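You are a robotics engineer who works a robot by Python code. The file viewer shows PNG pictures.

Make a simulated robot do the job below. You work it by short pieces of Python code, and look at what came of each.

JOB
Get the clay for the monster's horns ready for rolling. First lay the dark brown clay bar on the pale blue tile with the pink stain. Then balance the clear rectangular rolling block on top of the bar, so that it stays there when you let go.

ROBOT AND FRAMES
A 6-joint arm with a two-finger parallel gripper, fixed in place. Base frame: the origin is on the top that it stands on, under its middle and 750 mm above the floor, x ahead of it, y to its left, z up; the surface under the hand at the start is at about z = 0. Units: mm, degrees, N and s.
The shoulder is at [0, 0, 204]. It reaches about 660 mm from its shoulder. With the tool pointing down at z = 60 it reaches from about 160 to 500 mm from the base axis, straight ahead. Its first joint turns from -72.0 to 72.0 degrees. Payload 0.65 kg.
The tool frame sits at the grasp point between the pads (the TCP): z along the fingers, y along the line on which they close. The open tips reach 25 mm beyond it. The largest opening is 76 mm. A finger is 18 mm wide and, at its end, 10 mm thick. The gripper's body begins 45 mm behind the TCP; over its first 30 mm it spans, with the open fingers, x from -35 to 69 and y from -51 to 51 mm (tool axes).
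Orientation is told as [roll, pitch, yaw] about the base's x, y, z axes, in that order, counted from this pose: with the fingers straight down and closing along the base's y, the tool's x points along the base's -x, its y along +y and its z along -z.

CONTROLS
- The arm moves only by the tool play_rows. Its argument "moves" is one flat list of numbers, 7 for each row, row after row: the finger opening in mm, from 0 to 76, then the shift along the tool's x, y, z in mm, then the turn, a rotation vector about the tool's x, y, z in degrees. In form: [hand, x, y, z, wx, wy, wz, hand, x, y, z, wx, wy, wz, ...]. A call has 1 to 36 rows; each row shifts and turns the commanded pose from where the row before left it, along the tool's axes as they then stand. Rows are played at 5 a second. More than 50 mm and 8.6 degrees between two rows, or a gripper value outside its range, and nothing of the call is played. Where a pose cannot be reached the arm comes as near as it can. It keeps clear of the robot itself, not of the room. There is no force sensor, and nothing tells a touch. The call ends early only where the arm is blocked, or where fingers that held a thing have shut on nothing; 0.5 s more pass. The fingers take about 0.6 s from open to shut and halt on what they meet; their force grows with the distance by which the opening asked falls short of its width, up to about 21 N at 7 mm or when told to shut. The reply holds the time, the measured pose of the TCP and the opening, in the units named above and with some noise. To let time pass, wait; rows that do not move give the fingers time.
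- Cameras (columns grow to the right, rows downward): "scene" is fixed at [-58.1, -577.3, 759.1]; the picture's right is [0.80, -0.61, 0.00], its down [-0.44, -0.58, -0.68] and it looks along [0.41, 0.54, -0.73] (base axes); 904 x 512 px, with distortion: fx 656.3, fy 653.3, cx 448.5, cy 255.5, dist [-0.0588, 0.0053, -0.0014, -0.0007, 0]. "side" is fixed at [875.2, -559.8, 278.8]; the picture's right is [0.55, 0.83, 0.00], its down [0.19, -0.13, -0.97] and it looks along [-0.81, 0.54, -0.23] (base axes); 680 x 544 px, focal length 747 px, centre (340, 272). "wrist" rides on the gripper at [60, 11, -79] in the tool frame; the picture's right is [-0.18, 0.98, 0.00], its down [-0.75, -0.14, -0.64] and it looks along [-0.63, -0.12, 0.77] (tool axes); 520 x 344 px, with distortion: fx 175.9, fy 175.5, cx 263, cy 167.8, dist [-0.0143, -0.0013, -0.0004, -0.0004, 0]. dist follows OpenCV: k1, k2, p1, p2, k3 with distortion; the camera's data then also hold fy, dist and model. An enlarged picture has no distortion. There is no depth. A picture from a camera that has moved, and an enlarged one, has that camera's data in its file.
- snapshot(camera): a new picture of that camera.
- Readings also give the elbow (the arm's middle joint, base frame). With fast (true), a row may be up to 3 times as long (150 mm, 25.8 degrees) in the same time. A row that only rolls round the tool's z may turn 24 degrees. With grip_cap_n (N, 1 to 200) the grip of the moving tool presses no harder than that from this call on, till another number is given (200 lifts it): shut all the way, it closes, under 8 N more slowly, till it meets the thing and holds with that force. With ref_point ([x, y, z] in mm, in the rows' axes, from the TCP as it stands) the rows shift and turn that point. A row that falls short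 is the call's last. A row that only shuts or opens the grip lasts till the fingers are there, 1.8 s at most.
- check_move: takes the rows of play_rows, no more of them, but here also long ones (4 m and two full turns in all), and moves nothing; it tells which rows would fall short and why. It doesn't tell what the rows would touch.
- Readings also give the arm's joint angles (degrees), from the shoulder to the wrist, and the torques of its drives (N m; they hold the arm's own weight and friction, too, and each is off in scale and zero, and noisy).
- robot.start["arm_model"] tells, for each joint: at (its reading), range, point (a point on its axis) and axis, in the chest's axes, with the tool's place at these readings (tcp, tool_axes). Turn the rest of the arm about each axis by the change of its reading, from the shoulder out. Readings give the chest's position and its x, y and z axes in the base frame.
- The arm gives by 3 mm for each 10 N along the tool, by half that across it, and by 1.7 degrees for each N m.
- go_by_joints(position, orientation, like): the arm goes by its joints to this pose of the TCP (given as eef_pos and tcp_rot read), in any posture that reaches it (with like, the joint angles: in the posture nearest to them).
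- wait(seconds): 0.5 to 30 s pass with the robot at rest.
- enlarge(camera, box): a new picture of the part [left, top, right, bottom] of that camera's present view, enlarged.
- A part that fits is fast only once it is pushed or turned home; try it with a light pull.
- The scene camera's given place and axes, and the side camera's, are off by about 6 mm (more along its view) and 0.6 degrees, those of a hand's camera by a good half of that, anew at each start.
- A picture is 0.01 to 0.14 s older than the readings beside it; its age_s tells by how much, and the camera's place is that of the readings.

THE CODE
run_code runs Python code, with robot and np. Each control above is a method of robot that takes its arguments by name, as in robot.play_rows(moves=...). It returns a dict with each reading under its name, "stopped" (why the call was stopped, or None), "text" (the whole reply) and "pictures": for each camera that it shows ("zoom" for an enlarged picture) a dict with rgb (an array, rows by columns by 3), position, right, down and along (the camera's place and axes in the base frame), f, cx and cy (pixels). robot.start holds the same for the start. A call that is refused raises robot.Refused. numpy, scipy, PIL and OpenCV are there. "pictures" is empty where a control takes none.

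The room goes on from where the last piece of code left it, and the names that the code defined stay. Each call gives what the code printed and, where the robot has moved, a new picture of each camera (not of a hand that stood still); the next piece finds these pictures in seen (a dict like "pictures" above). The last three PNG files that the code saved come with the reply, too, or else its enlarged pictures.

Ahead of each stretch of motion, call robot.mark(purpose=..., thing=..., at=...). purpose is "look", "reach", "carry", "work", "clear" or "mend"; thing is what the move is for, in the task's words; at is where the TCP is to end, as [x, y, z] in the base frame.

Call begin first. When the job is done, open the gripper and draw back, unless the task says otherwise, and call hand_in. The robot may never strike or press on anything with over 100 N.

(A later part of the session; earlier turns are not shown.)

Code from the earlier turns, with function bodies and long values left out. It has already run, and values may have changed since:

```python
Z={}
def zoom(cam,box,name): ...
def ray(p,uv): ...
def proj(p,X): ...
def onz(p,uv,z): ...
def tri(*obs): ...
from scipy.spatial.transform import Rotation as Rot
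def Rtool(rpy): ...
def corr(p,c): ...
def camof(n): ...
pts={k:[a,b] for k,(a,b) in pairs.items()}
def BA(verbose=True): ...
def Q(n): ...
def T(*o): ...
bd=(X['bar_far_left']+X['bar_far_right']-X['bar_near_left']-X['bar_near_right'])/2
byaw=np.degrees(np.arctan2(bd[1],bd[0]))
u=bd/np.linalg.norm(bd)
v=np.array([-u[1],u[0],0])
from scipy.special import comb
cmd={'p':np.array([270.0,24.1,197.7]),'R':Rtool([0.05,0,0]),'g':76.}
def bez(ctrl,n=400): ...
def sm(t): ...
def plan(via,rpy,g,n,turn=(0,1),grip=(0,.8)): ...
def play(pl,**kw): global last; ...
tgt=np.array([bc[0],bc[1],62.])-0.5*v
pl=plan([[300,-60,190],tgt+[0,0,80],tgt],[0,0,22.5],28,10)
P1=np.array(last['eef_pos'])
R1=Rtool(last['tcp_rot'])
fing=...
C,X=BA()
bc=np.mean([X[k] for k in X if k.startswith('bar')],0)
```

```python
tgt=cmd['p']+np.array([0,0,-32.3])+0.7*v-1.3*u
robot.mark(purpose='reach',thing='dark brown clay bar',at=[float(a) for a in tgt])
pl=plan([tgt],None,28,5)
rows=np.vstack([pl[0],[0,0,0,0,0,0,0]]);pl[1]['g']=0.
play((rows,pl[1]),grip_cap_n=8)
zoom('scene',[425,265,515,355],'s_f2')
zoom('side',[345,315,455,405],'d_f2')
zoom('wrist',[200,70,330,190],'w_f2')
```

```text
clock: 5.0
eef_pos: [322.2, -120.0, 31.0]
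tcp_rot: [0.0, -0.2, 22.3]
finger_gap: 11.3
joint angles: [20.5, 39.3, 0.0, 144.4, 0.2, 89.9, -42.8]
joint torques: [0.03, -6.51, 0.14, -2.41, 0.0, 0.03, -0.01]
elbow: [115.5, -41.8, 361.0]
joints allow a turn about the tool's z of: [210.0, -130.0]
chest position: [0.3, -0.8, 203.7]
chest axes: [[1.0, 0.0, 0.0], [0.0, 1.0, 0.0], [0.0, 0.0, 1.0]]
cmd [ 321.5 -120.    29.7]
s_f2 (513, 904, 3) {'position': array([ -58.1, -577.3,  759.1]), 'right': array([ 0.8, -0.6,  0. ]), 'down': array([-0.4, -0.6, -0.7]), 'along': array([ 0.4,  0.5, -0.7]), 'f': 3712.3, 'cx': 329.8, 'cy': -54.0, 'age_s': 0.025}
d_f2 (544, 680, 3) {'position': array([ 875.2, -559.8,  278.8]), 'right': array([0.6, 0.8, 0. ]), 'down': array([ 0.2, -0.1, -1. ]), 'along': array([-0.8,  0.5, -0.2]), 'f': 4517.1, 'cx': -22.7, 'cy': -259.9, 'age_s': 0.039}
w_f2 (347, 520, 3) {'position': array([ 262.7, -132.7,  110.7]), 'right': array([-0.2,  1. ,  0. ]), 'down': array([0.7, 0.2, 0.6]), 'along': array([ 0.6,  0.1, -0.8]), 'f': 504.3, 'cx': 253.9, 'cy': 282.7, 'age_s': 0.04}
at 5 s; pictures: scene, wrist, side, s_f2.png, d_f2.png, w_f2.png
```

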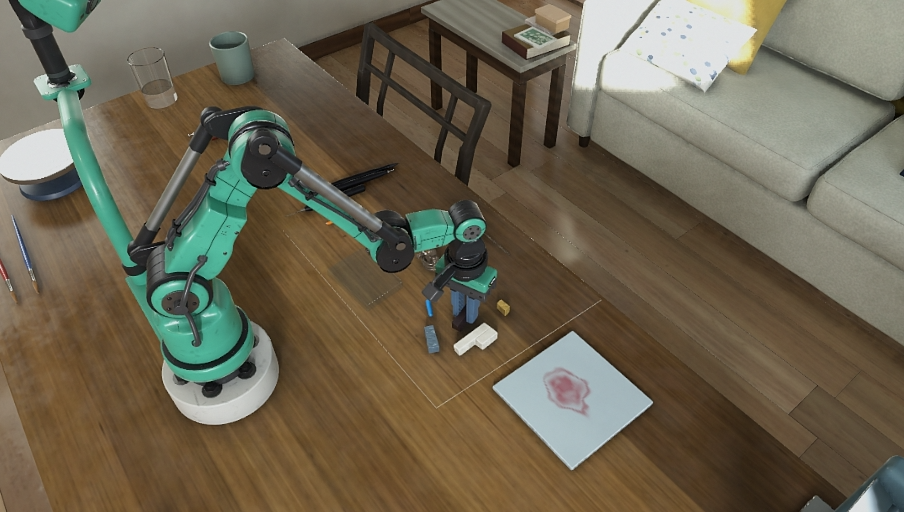

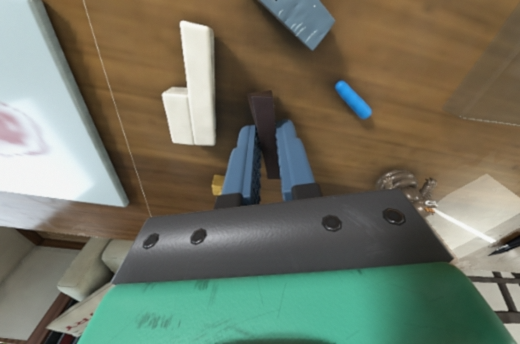

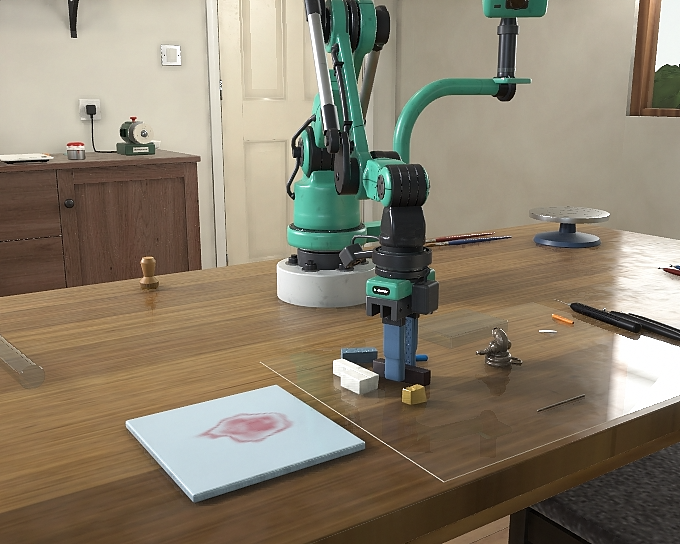

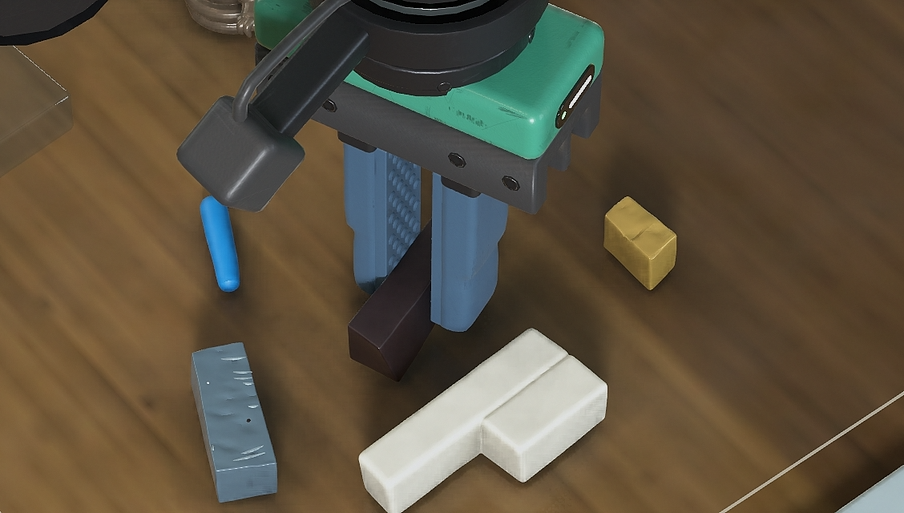

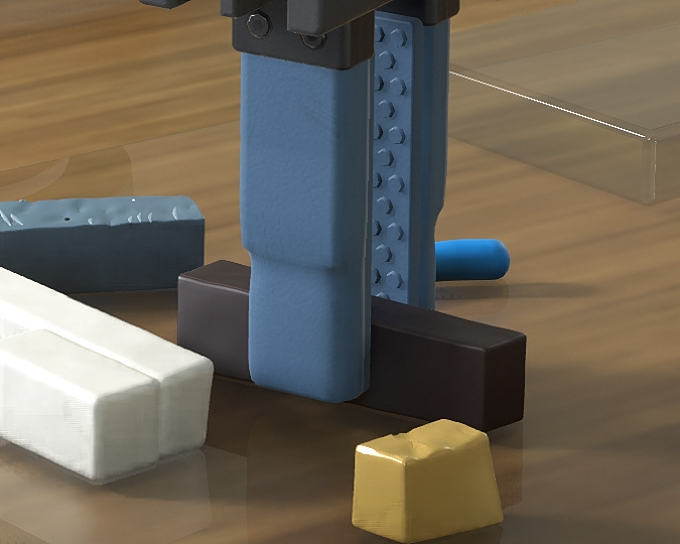

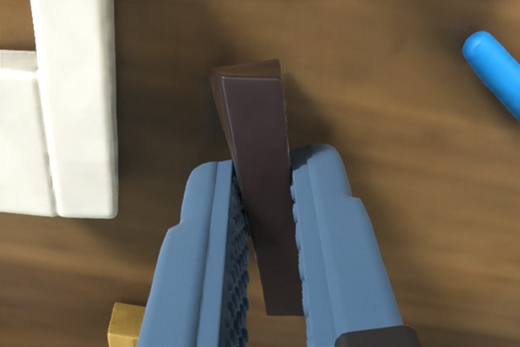

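```python
P2=np.array(last['eef_pos']);R2=Rtool(last['tcp_rot'])
tgt=np.array([348.,-306.,39.5])
pl=plan([cmd['p']+[0,0,60],cmd['p']+[0,0,85],tgt+[0,0,75],tgt+[0,0,45],tgt],[0,0,-25],0,15,turn=(.2,.9))
print(pl[2])
print(robot.check_move(moves=[float(a) for a in pl[0].ravel()])['text'])
robot.mark(purpose='carry',thing='dark brown clay bar',at=[348.,-306.,35.5])
play(pl)
zoom('scene',[530,350,620,430],'s_f3')
zoom('side',[185,375,295,465],'d_f3')
zoom('wrist',[200,70,330,190],'w_f3')
```

```text
[[ 321.5 -120.    33.1]
 [ 321.6 -120.2   42.7]
 [ 321.8 -121.8   57.4]
 [ 322.9 -129.4   74.6]
 [ 325.3 -146.5   88.5]
 [ 328.6 -169.6   96.6]
 [ 332.3 -195.3  100.4]
 [ 336.  -221.7  100.8]
 [ 339.7 -247.4   98.1]
 [ 343.  -271.2   92. ]
 [ 345.8 -290.7   81.6]
 [ 347.5 -302.3   66.8]
 [ 347.9 -305.6   52.5]
 [ 348.  -306.    42.9]
 [ 348.  -306.    39.5]]
every row is in reach
clock: 8.3
eef_pos: [347.7, -307.1, 40.5]
tcp_rot: [-0.2, 0.1, -25.0]
finger_gap: 10.6
joint angles: [41.3, 65.1, 0.0, 114.4, -0.2, 90.0, -16.4]
joint torques: [0.25, -9.29, 0.28, -3.7, -0.01, -0.01, -0.07]
elbow: [135.3, -122.1, 288.1]
joints allow a turn about the tool's z of: [180.0, -150.0]
chest position: [0.3, -0.8, 203.7]
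chest axes: [[1.0, 0.0, 0.0], [0.0, 1.0, 0.0], [0.0, 0.0, 1.0]]
cmd [ 348.  -306.    39.5]
s_f3 (513, 904, 3) {'position': array([ -58.1, -577.3,  759.1]), 'right': array([ 0.8, -0.6,  0. ]), 'down': array([-0.4, -0.6, -0.7]), 'along': array([ 0.4,  0.5, -0.7]), 'f': 4114.1, 'cx': -347.0, 'cy': -597.1, 'age_s': 0.038}
d_f3 (544, 680, 3) {'position': array([ 875.2, -559.8,  278.8]), 'right': array([0.6, 0.8, 0. ]), 'down': array([ 0.2, -0.1, -1. ]), 'along': array([-0.8,  0.5, -0.2]), 'f': 4517.1, 'cx': 944.4, 'cy': -622.6, 'age_s': 0.052}
w_f3 (347, 520, 3) {'position': array([ 298.3, -270.9,  119.1]), 'right': array([ 0.6,  0.8, -0. ]), 'down': array([ 0.6, -0.4,  0.6]), 'along': array([ 0.5, -0.4, -0.8]), 'f': 504.3, 'cx': 253.9, 'cy': 282.7, 'age_s': 0.053}
at 8 s; pictures: scene, wrist, side, s_f3.png, d_f3.png, w_f3.png
```

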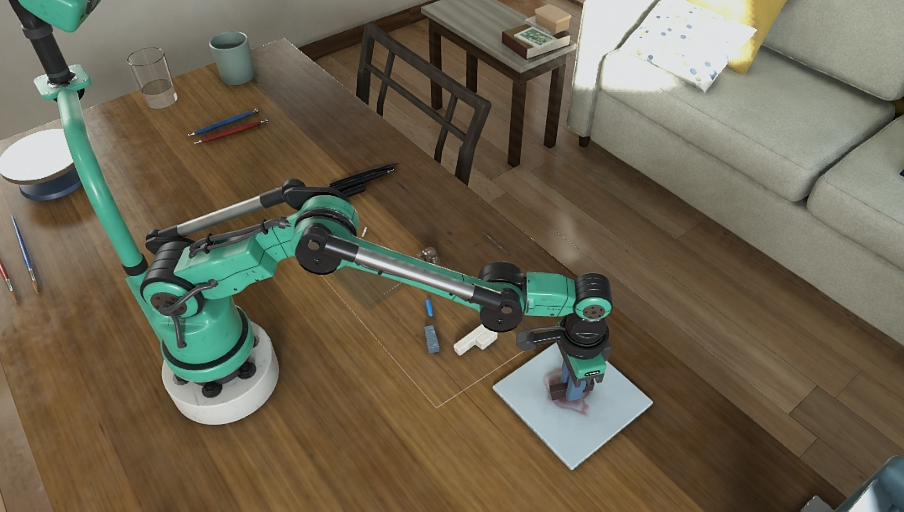

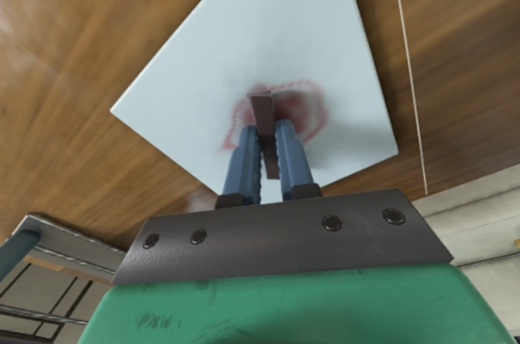

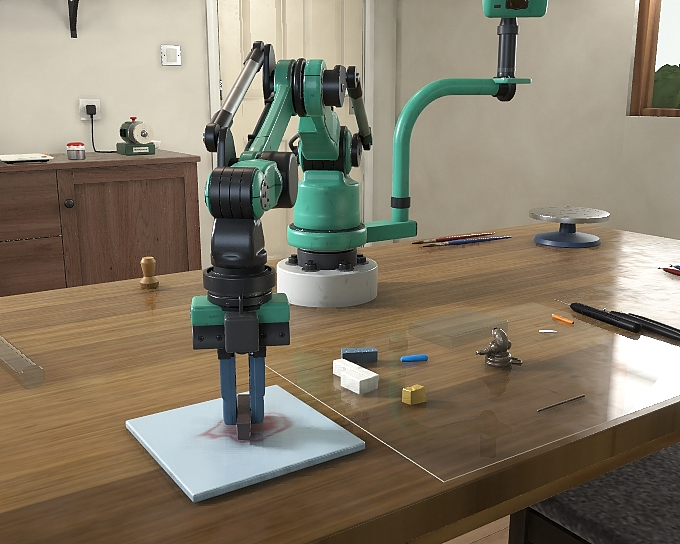

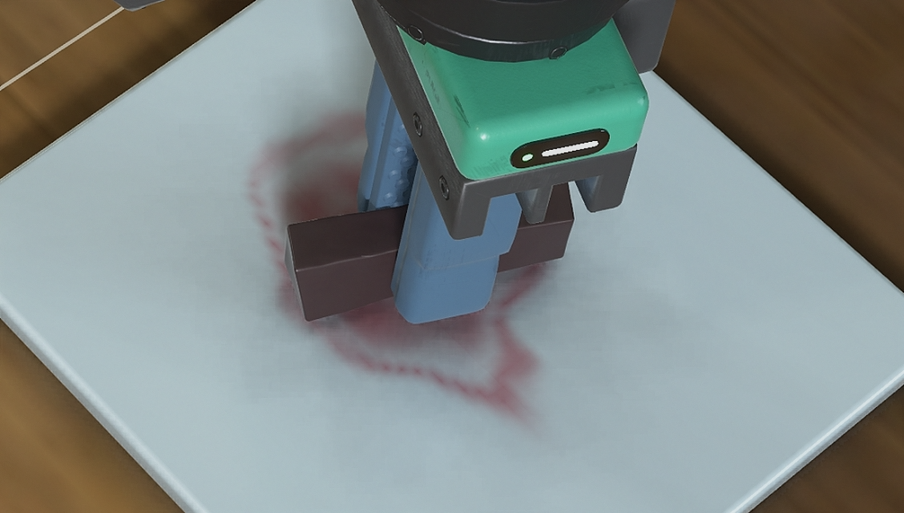

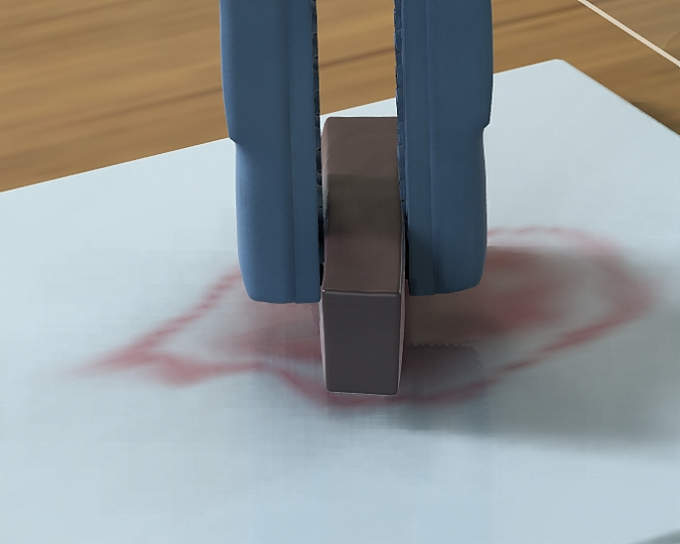

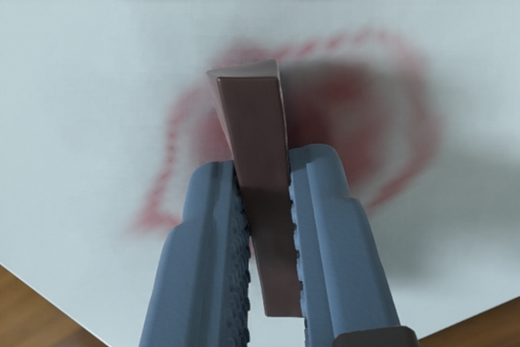

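```python
P3=np.array(last['eef_pos']);R3=Rtool(last['tcp_rot'])
for nme,a,b in [('far right top',(574,220),(323,292)),('far right bot',(563,257),(327,392)),('near right top',(297,270),(325,118)),('near left top',(288,225),(396,117))]:
    print(nme,*T(('s_f3',a),('d_f3',b)))
print('tile corner a',onz(Q('d_f3'),(560,58),6.5))
zoom('scene',[485,372,515,402],'s_ta');zoom('scene',[638,388,668,418],'s_tc');zoom('side',[170,478,220,518],'d_tc')
```

```text
far right top [ 372.3 -323.4   25.9] [0.1 0.1]
far right bot [ 372.3 -323.3   11.6] [0. 0.]
near right top [ 319.3 -297.1   26. ] [0.1 0.1]
near left top [ 325.  -288.5   26.2] [0.2 0.2]
tile corner a [ 275.1 -234.8    6.5]
s_ta (513, 904, 3) {'position': array([ -58.1, -577.3,  759.1]), 'right': array([ 0.8, -0.6,  0. ]), 'down': array([-0.4, -0.6, -0.7]), 'along': array([ 0.4,  0.5, -0.7]), 'f': 9976.6, 'cx': -334.1, 'cy': -1759.4, 'age_s': 0.038}
s_tc (513, 904, 3) {'position': array([ -58.1, -577.3,  759.1]), 'right': array([ 0.8, -0.6,  0. ]), 'down': array([-0.4, -0.6, -0.7]), 'along': array([ 0.4,  0.5, -0.7]), 'f': 9976.6, 'cx': -2689.0, 'cy': -2021.6, 'age_s': 0.038}
d_tc (544, 680, 3) {'position': array([ 875.2, -559.8,  278.8]), 'right': array([0.6, 0.8, 0. ]), 'down': array([ 0.2, -0.1, -1. ]), 'along': array([-0.8,  0.5, -0.2]), 'f': 10163.5, 'cx': 2312.0, 'cy': -2801.6, 'age_s': 0.052}
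at 8 s; pictures: s_ta.png, s_tc.png, d_tc.png
```

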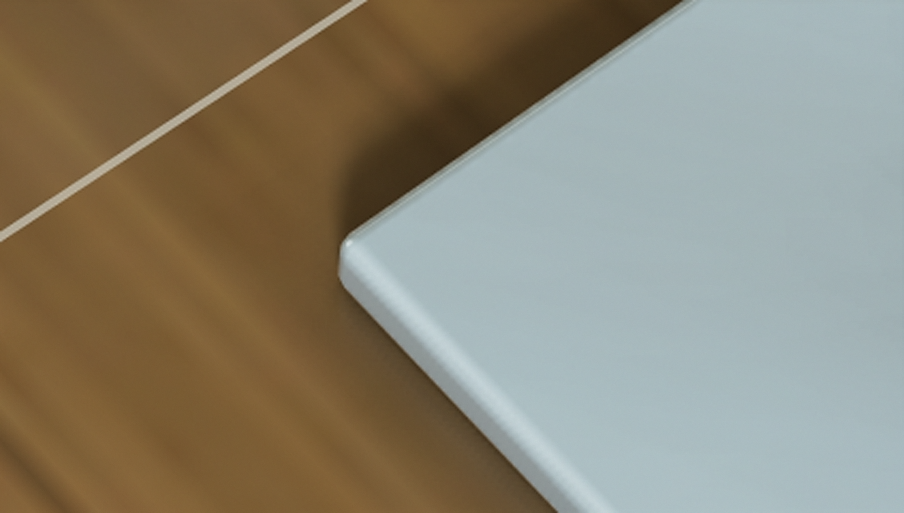

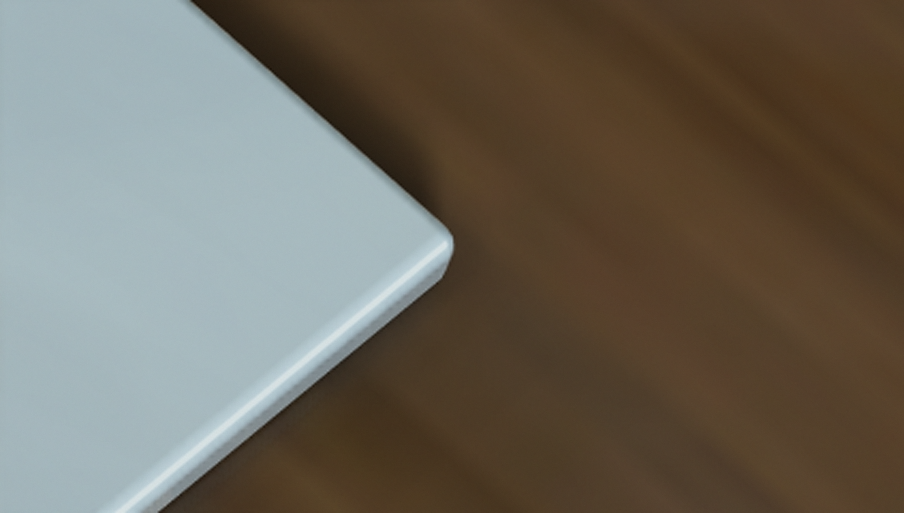

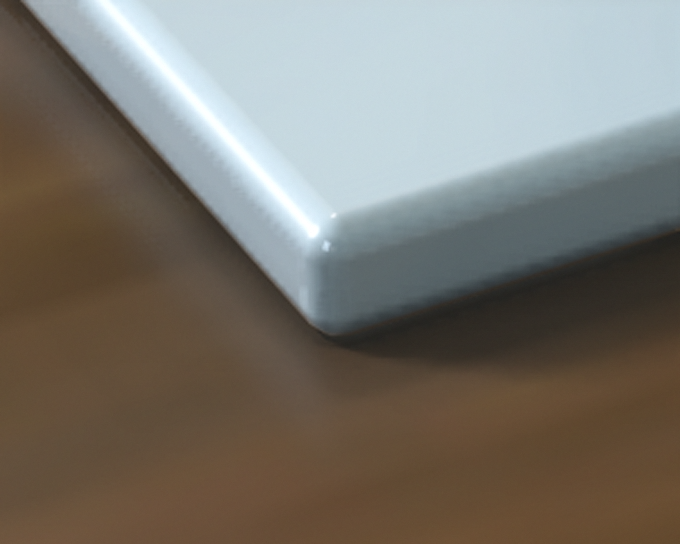

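```python
robot.mark(purpose='carry',thing='dark brown clay bar',at=[348.,-306.,35.])
play(plan([cmd['p']+[0,0,-4.7]],None,0,3))
zoom('scene',[530,350,620,430],'s_f4')
zoom('side',[185,375,295,465],'d_f4')
zoom('wrist',[200,70,330,190],'w_f4')
```

```text
clock: 9.2
eef_pos: [348.2, -305.2, 36.2]
tcp_rot: [-0.2, 0.1, -25.0]
finger_gap: 10.6
joint angles: [41.2, 65.7, 0.0, 115.1, -0.2, 90.0, -16.2]
joint torques: [-0.18, -9.19, 0.19, -3.43, 0.0, 0.01, 0.0]
elbow: [137.8, -116.2, 288.7]
joints allow a turn about the tool's z of: [180.0, -150.0]
chest position: [0.3, -0.8, 203.7]
chest axes: [[1.0, 0.0, 0.0], [0.0, 1.0, 0.0], [0.0, 0.0, 1.0]]
cmd [ 348.  -306.    34.8]
s_f4 (513, 904, 3) {'position': array([ -58.1, -577.3,  759.1]), 'right': array([ 0.8, -0.6,  0. ]), 'down': array([-0.4, -0.6, -0.7]), 'along': array([ 0.4,  0.5, -0.7]), 'f': 4114.1, 'cx': -347.0, 'cy': -597.1, 'age_s': 0.041}
d_f4 (544, 680, 3) {'position': array([ 875.2, -559.8,  278.8]), 'right': array([0.6, 0.8, 0. ]), 'down': array([ 0.2, -0.1, -1. ]), 'along': array([-0.8,  0.5, -0.2]), 'f': 4517.1, 'cx': 944.4, 'cy': -622.6, 'age_s': 0.022}
w_f4 (347, 520, 3) {'position': array([ 298.2, -269.9,  115.7]), 'right': array([ 0.6,  0.8, -0. ]), 'down': array([ 0.6, -0.4,  0.6]), 'along': array([ 0.5, -0.4, -0.8]), 'f': 504.3, 'cx': 253.9, 'cy': 282.7, 'age_s': 0.024}
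at 9 s; pictures: scene, wrist, side, s_f4.png, d_f4.png, w_f4.png
```

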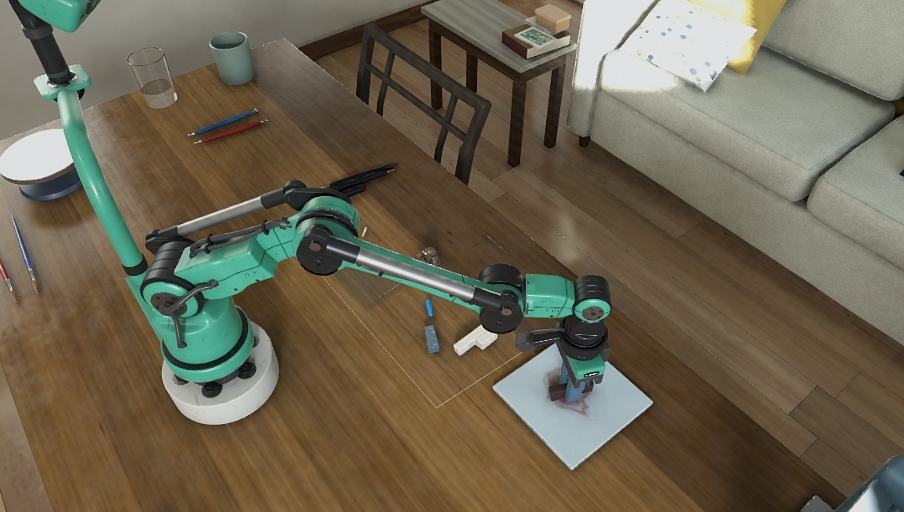

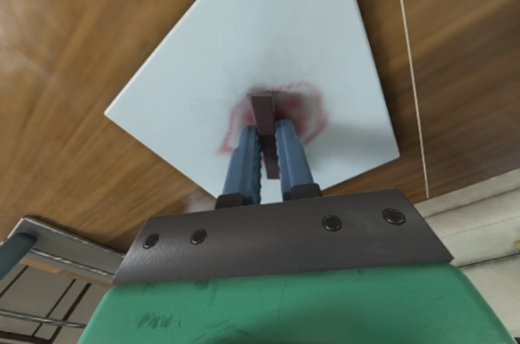

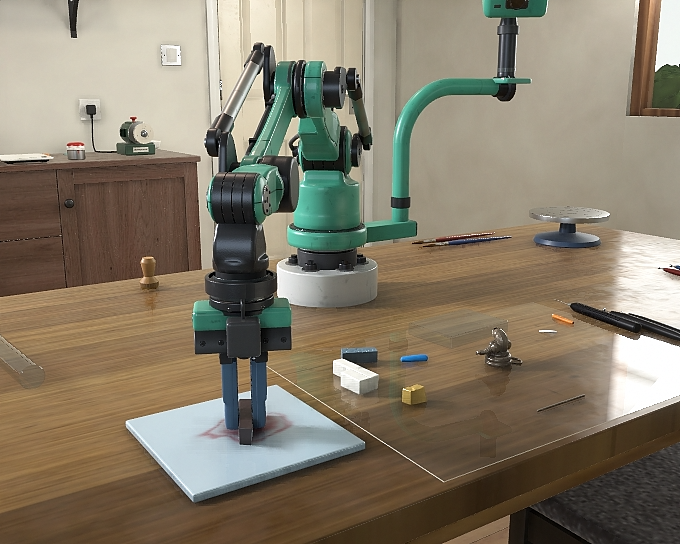

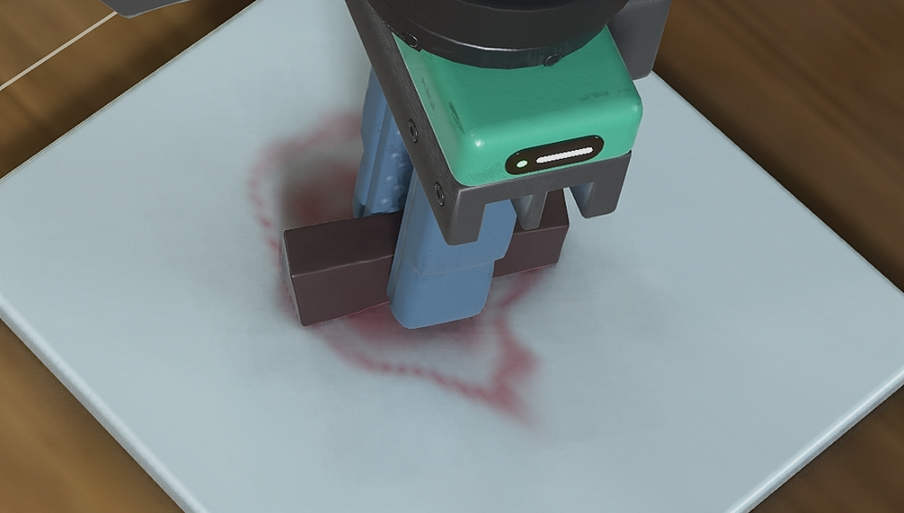

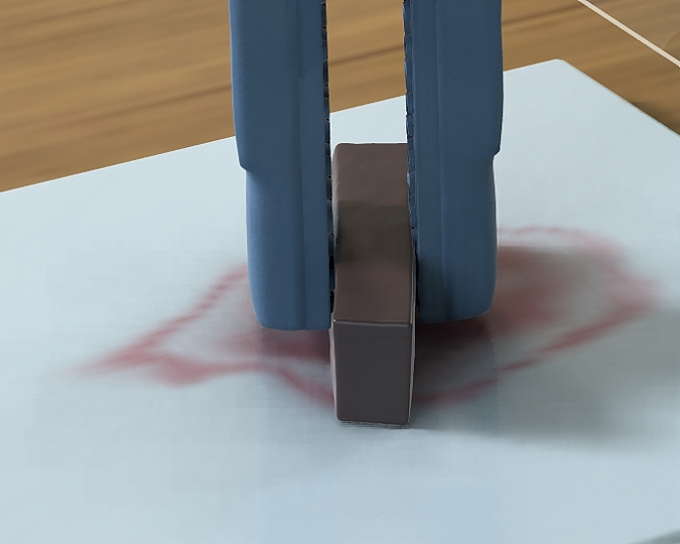

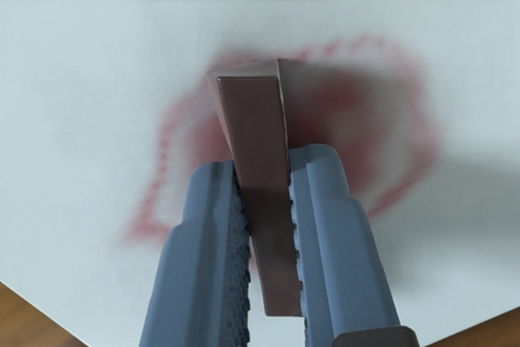

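```python
P4=np.array(last['eef_pos']);R4=Rtool(last['tcp_rot'])
kc=np.mean([X['blk_'+k] for k in 'abcd'],0)
kd=(X['blk_d']-X['blk_a']+X['blk_c']-X['blk_b'])/2
kyaw=np.degrees(np.arctan2(kd[1],kd[0]))-180;print(kc,kyaw)
tgt=np.array([kc[0]-.5,kc[1],57.])
cmd['g']=30.
pl=plan([cmd['p']+[0,0,60],cmd['p']+[0,0,100],tgt+[0,0,75],tgt+[0,0,45],tgt],[0,0,kyaw],76,16,turn=(.15,.95),grip=(.15,.7))
print(np.abs(pl[0]).max(0))
print(robot.check_move(moves=[float(a) for a in pl[0].ravel()])['text'])
robot.mark(purpose='clear',thing='dark brown clay bar',at=[float(a) for a in cmd['p']])
r=robot.play_rows(moves=[16,0,0,0,0,0,0, 30,0,0,0,0,0,0]);print(r['finger_gap'],r['stopped'])
if r['finger_gap']>25:
    robot.mark(purpose='reach',thing='clear rectangular rolling block',at=[float(kc[0]),float(kc[1]),30.])
    play(pl)
zoom('scene',[300,205,440,320],'s_f5')
zoom('side',[390,265,530,375],'d_f5')
zoom('wrist',[150,20,390,200],'w_f5')
```

```text
[245.1  28.6  16.9] -84.59165581933289
[76.  36.3 22.9 19.4  0.   0.   7. ]
every row is in reach
29.8 None
clock: 13.9
eef_pos: [242.4, 29.4, 58.1]
tcp_rot: [0.3, 0.0, -84.5]
finger_gap: 75.1
joint angles: [-6.8, 13.7, 0.0, 151.0, 0.0, 89.7, 91.3]
joint torques: [0.1, -4.47, 0.22, -2.52, 0.07, 0.03, -0.06]
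elbow: [48.2, 4.3, 398.2]
joints allow a turn about the tool's z of: [80.0, -260.0]
chest position: [0.3, -0.8, 203.7]
chest axes: [[1.0, 0.0, 0.0], [0.0, 1.0, 0.0], [0.0, 0.0, 1.0]]
cmd [244.6  28.6  57. ]
s_f5 (513, 904, 3) {'position': array([ -58.1, -577.3,  759.1]), 'right': array([ 0.8, -0.6,  0. ]), 'down': array([-0.4, -0.6, -0.7]), 'along': array([ 0.4,  0.5, -0.7]), 'f': 2904.4, 'cx': 800.4, 'cy': 224.6, 'age_s': 0.027}
d_f5 (544, 680, 3) {'position': array([ 875.2, -559.8,  278.8]), 'right': array([0.6, 0.8, 0. ]), 'down': array([ 0.2, -0.1, -1. ]), 'along': array([-0.8,  0.5, -0.2]), 'f': 3629.8, 'cx': -242.9, 'cy': 38.9, 'age_s': 0.041}
w_f5 (347, 520, 3) {'position': array([248.4,  89. , 137.3]), 'right': array([ 1. , -0.1,  0. ]), 'down': array([-0.1, -0.8,  0.6]), 'along': array([-0.1, -0.6, -0.8]), 'f': 332.0, 'cx': 245.9, 'cy': 285.1, 'age_s': 0.042}
at 14 s; pictures: scene, wrist, side, s_f5.png, d_f5.png, w_f5.png
```

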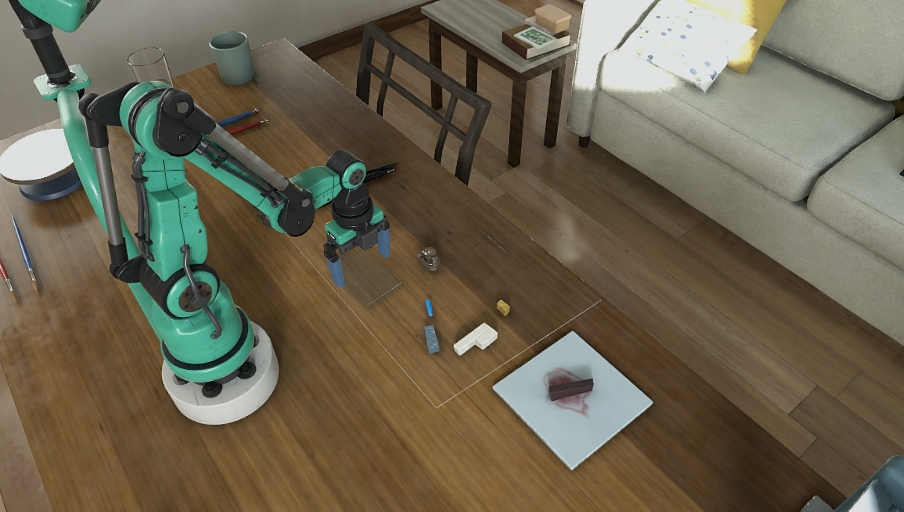

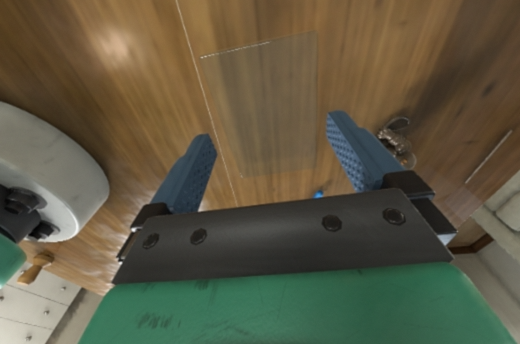

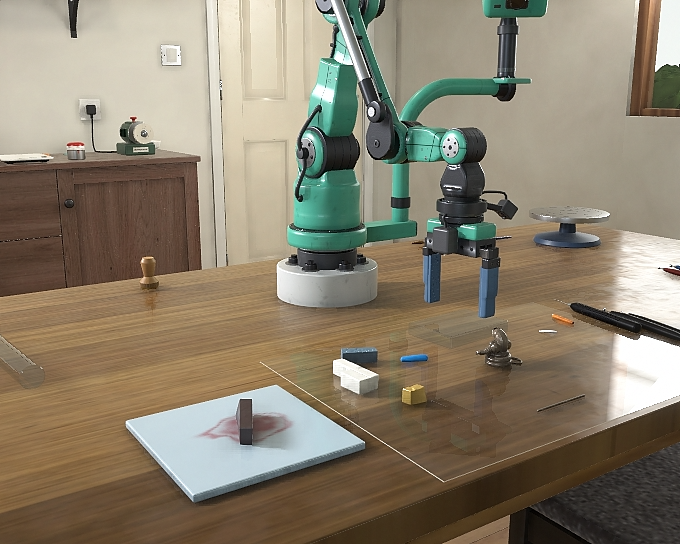

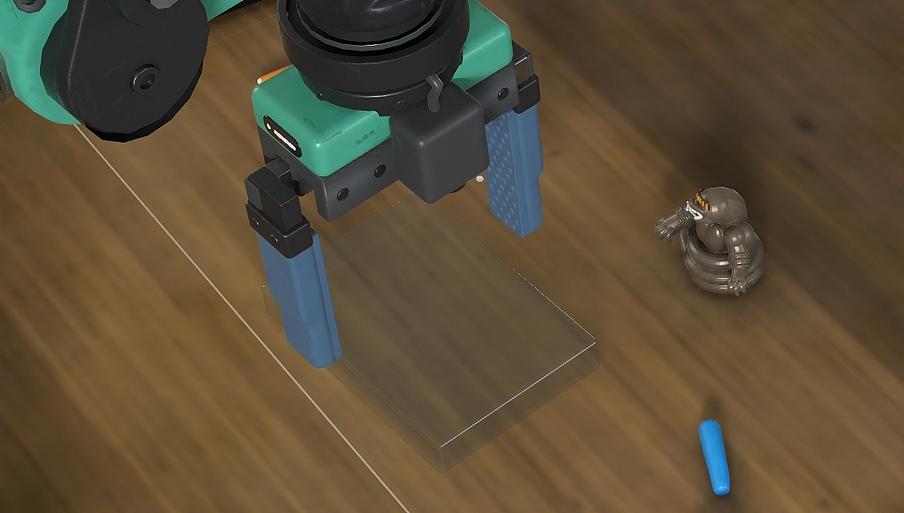

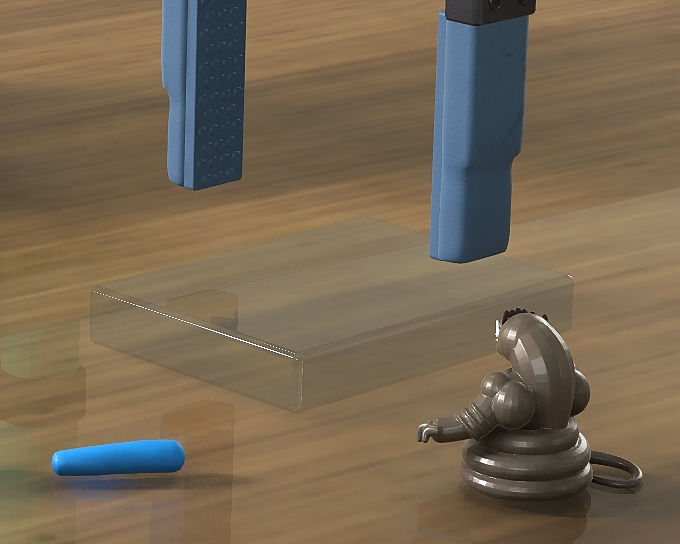

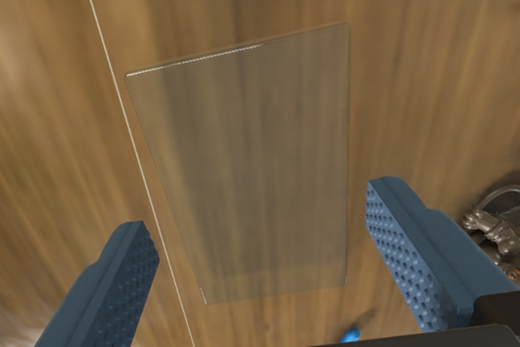

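```python
P5=np.array(last['eef_pos']);R5=Rtool(last['tcp_rot'])
ku=kd/np.linalg.norm(kd);ku[2]=0;kv=np.array([ku[1],-ku[0],0])
def kk(P): return np.array([(P-kc)@ku,(P-kc)@kv,P[2]])
print('tcp',kk(P5))
for nme,a,b in [('finger -',(341,356),(193,190)),('finger +',(522,237),(430,258)),('a',(442,445),(91,287)),('b',(597,341),(297,355)),('c',(420,189),(573,274)),('d',(262,286),(363,217))]:
    P,e=T(('s_f5',a),('d_f5',b));print(nme,kk(P),e)
for uv in [(125,74),(350,23),(346,286),(205,304)]: print('wrist',kk(onz(Q('w_f5'),uv,16.5)))
zoom('scene',[540,365,605,412],'s_bar6')
zoom('side',[212,392,282,452],'d_bar6')
```

```text
tcp [ 1.1 -2.6 58.1]
finger - [ -7.8 -40.6  32.9] [0.2 0.2]
finger + [-7.5 36.6 33.1] [0.3 0.3]
a [-49.7 -33.3  17.5] [0.3 0.3]
b [-49.2  33.4  16.8] [0.1 0.1]
c [48.6 34.2 17.3] [0.3 0.3]
d [ 49.1 -34.2  16.8] [0.2 0.2]
wrist [ 48.6 -32.4  16.5]
wrist [48.4 35.3 16.5]
wrist [-50.3  34.6  16.5]
wrist [-49.1 -33.6  16.5]
s_bar6 (513, 904, 3) {'position': array([ -58.1, -577.3,  759.1]), 'right': array([ 0.8, -0.6,  0. ]), 'down': array([-0.4, -0.6, -0.7]), 'along': array([ 0.4,  0.5, -0.7]), 'f': 6988.9, 'cx': -877.1, 'cy': -1175.9, 'age_s': 0.027}
d_bar6 (544, 680, 3) {'position': array([ 875.2, -559.8,  278.8]), 'right': array([0.6, 0.8, 0. ]), 'down': array([ 0.2, -0.1, -1. ]), 'along': array([-0.8,  0.5, -0.2]), 'f': 6775.6, 'cx': 1183.2, 'cy': -1088.0, 'age_s': 0.041}
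at 14 s; pictures: s_bar6.png, d_bar6.png
```

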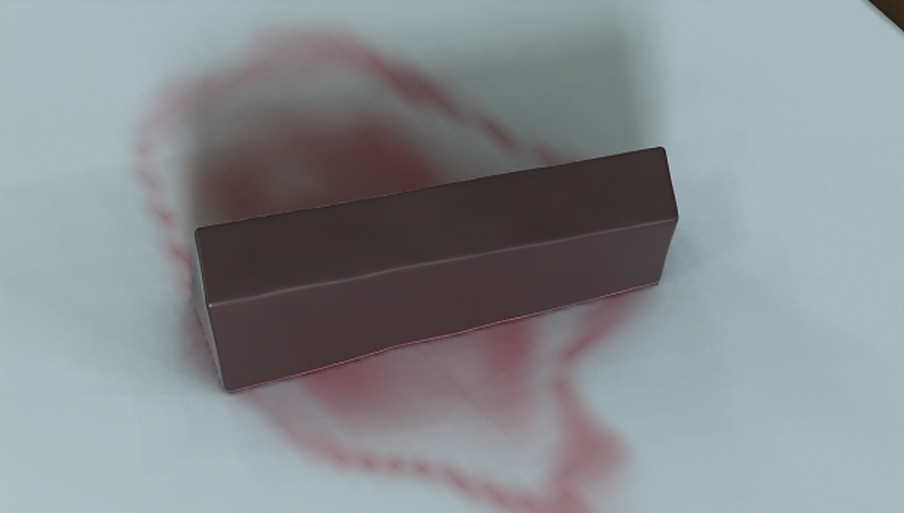

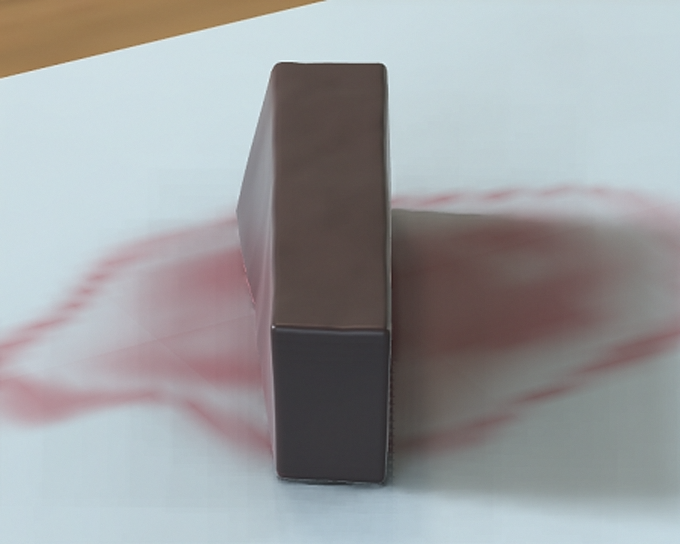

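```python
Bt=[]
for nme,a,b in [('far right top',(679,219),(272,327)),('far left top',(665,146),(390,330)),('near right top',(210,305),(274,63)),('near left top',(195,228),(386,64))]:
    P,e=T(('s_bar6',a),('d_bar6',b));Bt.append(P);print(nme,P,e)
Bt=np.array(Bt);Bc=Bt.mean(0);Bd=(Bt[0]+Bt[1]-Bt[2]-Bt[3])/2;Byaw=np.degrees(np.arctan2(Bd[1],Bd[0]));print(Bc,Byaw)
tgt=cmd['p']+1.8*kv-0.6*ku+[0,0,-27.5]
robot.mark(purpose='reach',thing='clear rectangular rolling block',at=[float(a) for a in tgt])
play(plan([tgt+[0,0,24],tgt+[0,0,20],tgt],None,76,6))
print(kk(np.array(last['eef_pos'])))
zoom('scene',[300,215,440,320],'s_f6')
zoom('side',[390,265,530,375],'d_f6')
zoom('wrist',[150,20,390,200],'w_f6')
```

```text
far right top [ 373.2 -322.    21.8] [0.1 0.1]
far left top [ 379.5 -313.7   21.8] [0.1 0.1]
near right top [ 320.1 -295.7   21.7] [0. 0.]
near left top [ 326.1 -286.8   21.7] [0.1 0.1]
[ 349.7 -304.5   21.7] -26.549824172341204
clock: 15.4
eef_pos: [246.0, 28.4, 30.7]
tcp_rot: [0.3, 0.1, -84.4]
finger_gap: 75.1
joint angles: [-6.6, 24.8, 0.0, 161.4, 0.1, 89.7, 91.0]
joint torques: [0.01, -4.64, 0.2, -1.75, 0.01, 0.0, -0.01]
elbow: [83.2, 11.0, 387.6]
joints allow a turn about the tool's z of: [80.0, -260.0]
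chest position: [0.3, -0.8, 203.7]
chest axes: [[1.0, 0.0, 0.0], [0.0, 1.0, 0.0], [0.0, 0.0, 1.0]]
cmd [246.5  28.2  29.5]
[-0.3  0.9 30.7]
s_f6 (513, 904, 3) {'position': array([ -58.1, -577.3,  759.1]), 'right': array([ 0.8, -0.6,  0. ]), 'down': array([-0.4, -0.6, -0.7]), 'along': array([ 0.4,  0.5, -0.7]), 'f': 3179.8, 'cx': 833.4, 'cy': 197.3, 'age_s': 0.032}
d_f6 (544, 680, 3) {'position': array([ 875.2, -559.8,  278.8]), 'right': array([0.6, 0.8, 0. ]), 'down': array([ 0.2, -0.1, -1. ]), 'along': array([-0.8,  0.5, -0.2]), 'f': 3629.8, 'cx': -242.9, 'cy': 38.9, 'age_s': 0.047}
w_f6 (347, 520, 3) {'position': array([250.7,  89.5, 110.6]), 'right': array([ 1. , -0.1,  0. ]), 'down': array([-0.1, -0.8,  0.6]), 'along': array([-0.1, -0.6, -0.8]), 'f': 332.0, 'cx': 245.9, 'cy': 285.1, 'age_s': 0.048}
at 15 s; pictures: scene, wrist, side, s_f6.png, d_f6.png, w_f6.png
```

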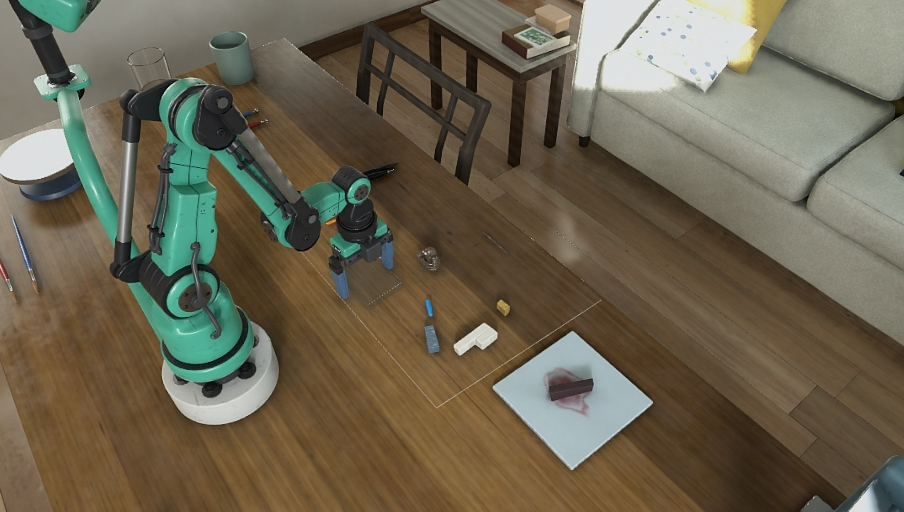

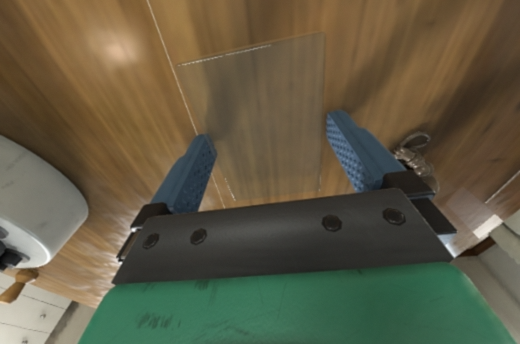

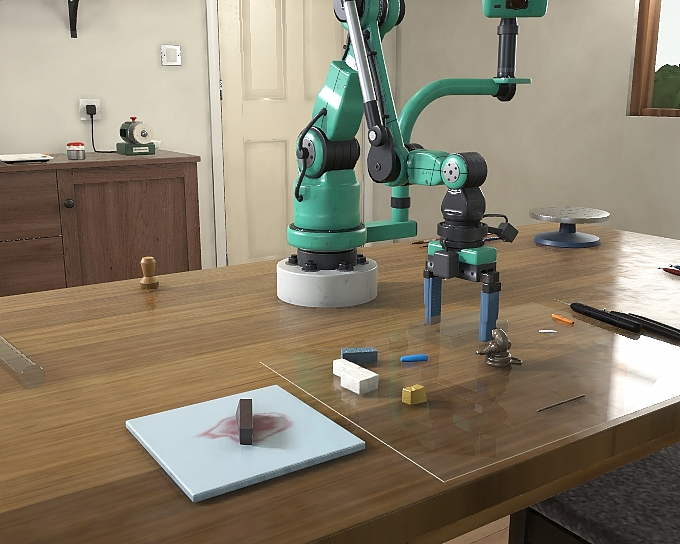

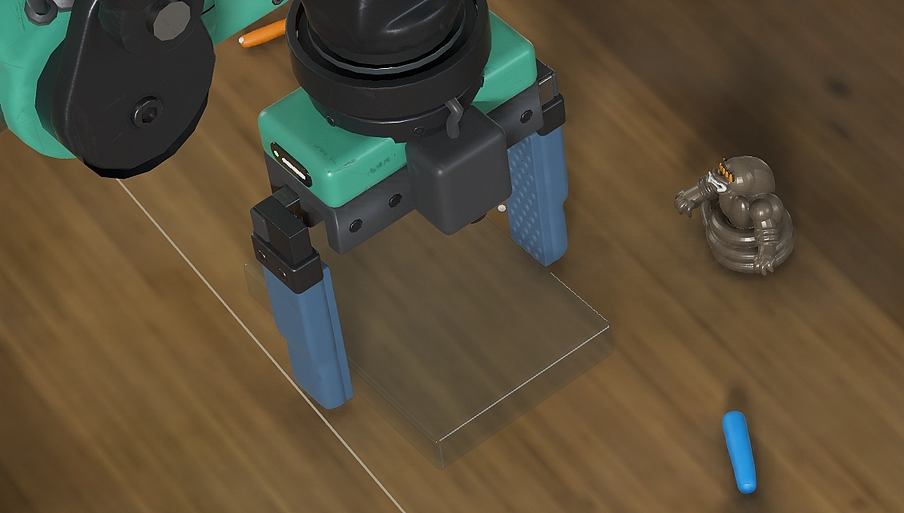

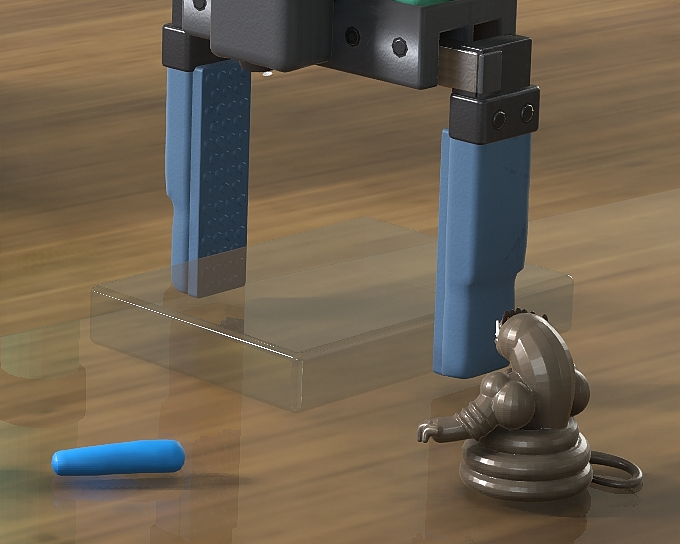

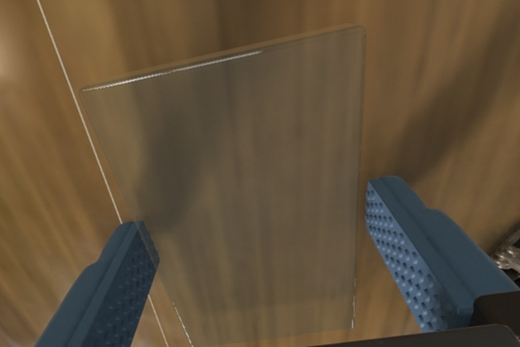

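```python
P6=np.array(last['eef_pos'])
r=robot.play_rows(moves=[56,0,0,0,0,0,0],grip_cap_n=200);print(r['text'])
cmd['g']=56.
zoom('wrist',[150,20,390,200],'w_f7')
Bu=Bd/np.linalg.norm(Bd);Bu[2]=0;Bv=np.array([-Bu[1],Bu[0],0])
tgt=np.array([Bc[0],Bc[1],57.])-1.0*Bv
pl=plan([cmd['p']+[0,0,85],cmd['p']+[0,0,115],tgt+[0,0,65],tgt+[0,0,45],tgt],[0,0,Byaw],56,20,turn=(.22,.88))
print(robot.check_move(moves=[float(a) for a in pl[0].ravel()])['text'])
if 63<r['finger_gap']<71:
    robot.mark(purpose='carry',thing='clear rectangular rolling block',at=[float(Bc[0]),float(Bc[1]),50.])
    play(pl)
zoom('scene',[515,330,635,430],'s_f8')
zoom('side',[175,350,315,462],'d_f8')
zoom('wrist',[150,20,390,200],'w_f8')
```

```text
clock: 16.2
eef_pos: [246.0, 28.4, 30.7]
tcp_rot: [0.3, 0.1, -84.4]
finger_gap: 69.7
joint angles: [-6.6, 24.8, 0.0, 161.4, 0.1, 89.7, 91.0]
joint torques: [0.48, -4.74, 0.28, -1.77, 0.07, 0.01, -0.04]
elbow: [83.2, 11.0, 387.6]
joints allow a turn about the tool's z of: [80.0, -260.0]
chest position: [0.3, -0.8, 203.7]
chest axes: [[1.0, 0.0, 0.0], [0.0, 1.0, 0.0], [0.0, 0.0, 1.0]]
w_f7 (347, 520, 3) {'position': array([250.7,  89.5, 110.7]), 'right': array([ 1. , -0.1,  0. ]), 'down': array([-0.1, -0.8,  0.6]), 'along': array([-0.1, -0.6, -0.8]), 'f': 332.0, 'cx': 245.9, 'cy': 285.1, 'age_s': 0.051}
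every row is in reach
clock: 20.5
eef_pos: [349.8, -306.6, 55.6]
tcp_rot: [0.0, 0.1, -26.8]
finger_gap: 69.7
joint angles: [41.2, 62.9, 0.0, 111.3, 0.0, 90.1, -14.3]
joint torques: [0.21, -9.47, 0.28, -3.92, 0.0, 0.03, -0.01]
elbow: [136.2, -116.5, 293.6]
joints allow a turn about the tool's z of: [180.0, -150.0]
chest position: [0.3, -0.8, 203.7]
chest axes: [[1.0, 0.0, 0.0], [0.0, 1.0, 0.0], [0.0, 0.0, 1.0]]
cmd [ 349.3 -305.4   57. ]
s_f8 (513, 904, 3) {'position': array([ -58.1, -577.3,  759.1]), 'right': array([ 0.8, -0.6,  0. ]), 'down': array([-0.4, -0.6, -0.7]), 'along': array([ 0.4,  0.5, -0.7]), 'f': 3292.6, 'cx': -188.0, 'cy': -376.3, 'age_s': 0.052}
d_f8 (544, 680, 3) {'position': array([ 875.2, -559.8,  278.8]), 'right': array([0.6, 0.8, 0. ]), 'down': array([ 0.2, -0.1, -1. ]), 'along': array([-0.8,  0.5, -0.2]), 'f': 3629.8, 'cx': 801.4, 'cy': -378.9, 'age_s': 0.034}
w_f8 (347, 520, 3) {'position': array([ 301.4, -269.1,  136.9]), 'right': array([ 0.6,  0.8, -0. ]), 'down': array([ 0.6, -0.5,  0.6]), 'along': array([ 0.5, -0.4, -0.8]), 'f': 332.0, 'cx': 245.9, 'cy': 285.1, 'age_s': 0.035}
at 21 s; pictures: scene, wrist, side, s_f8.png, d_f8.png, w_f8.png
```

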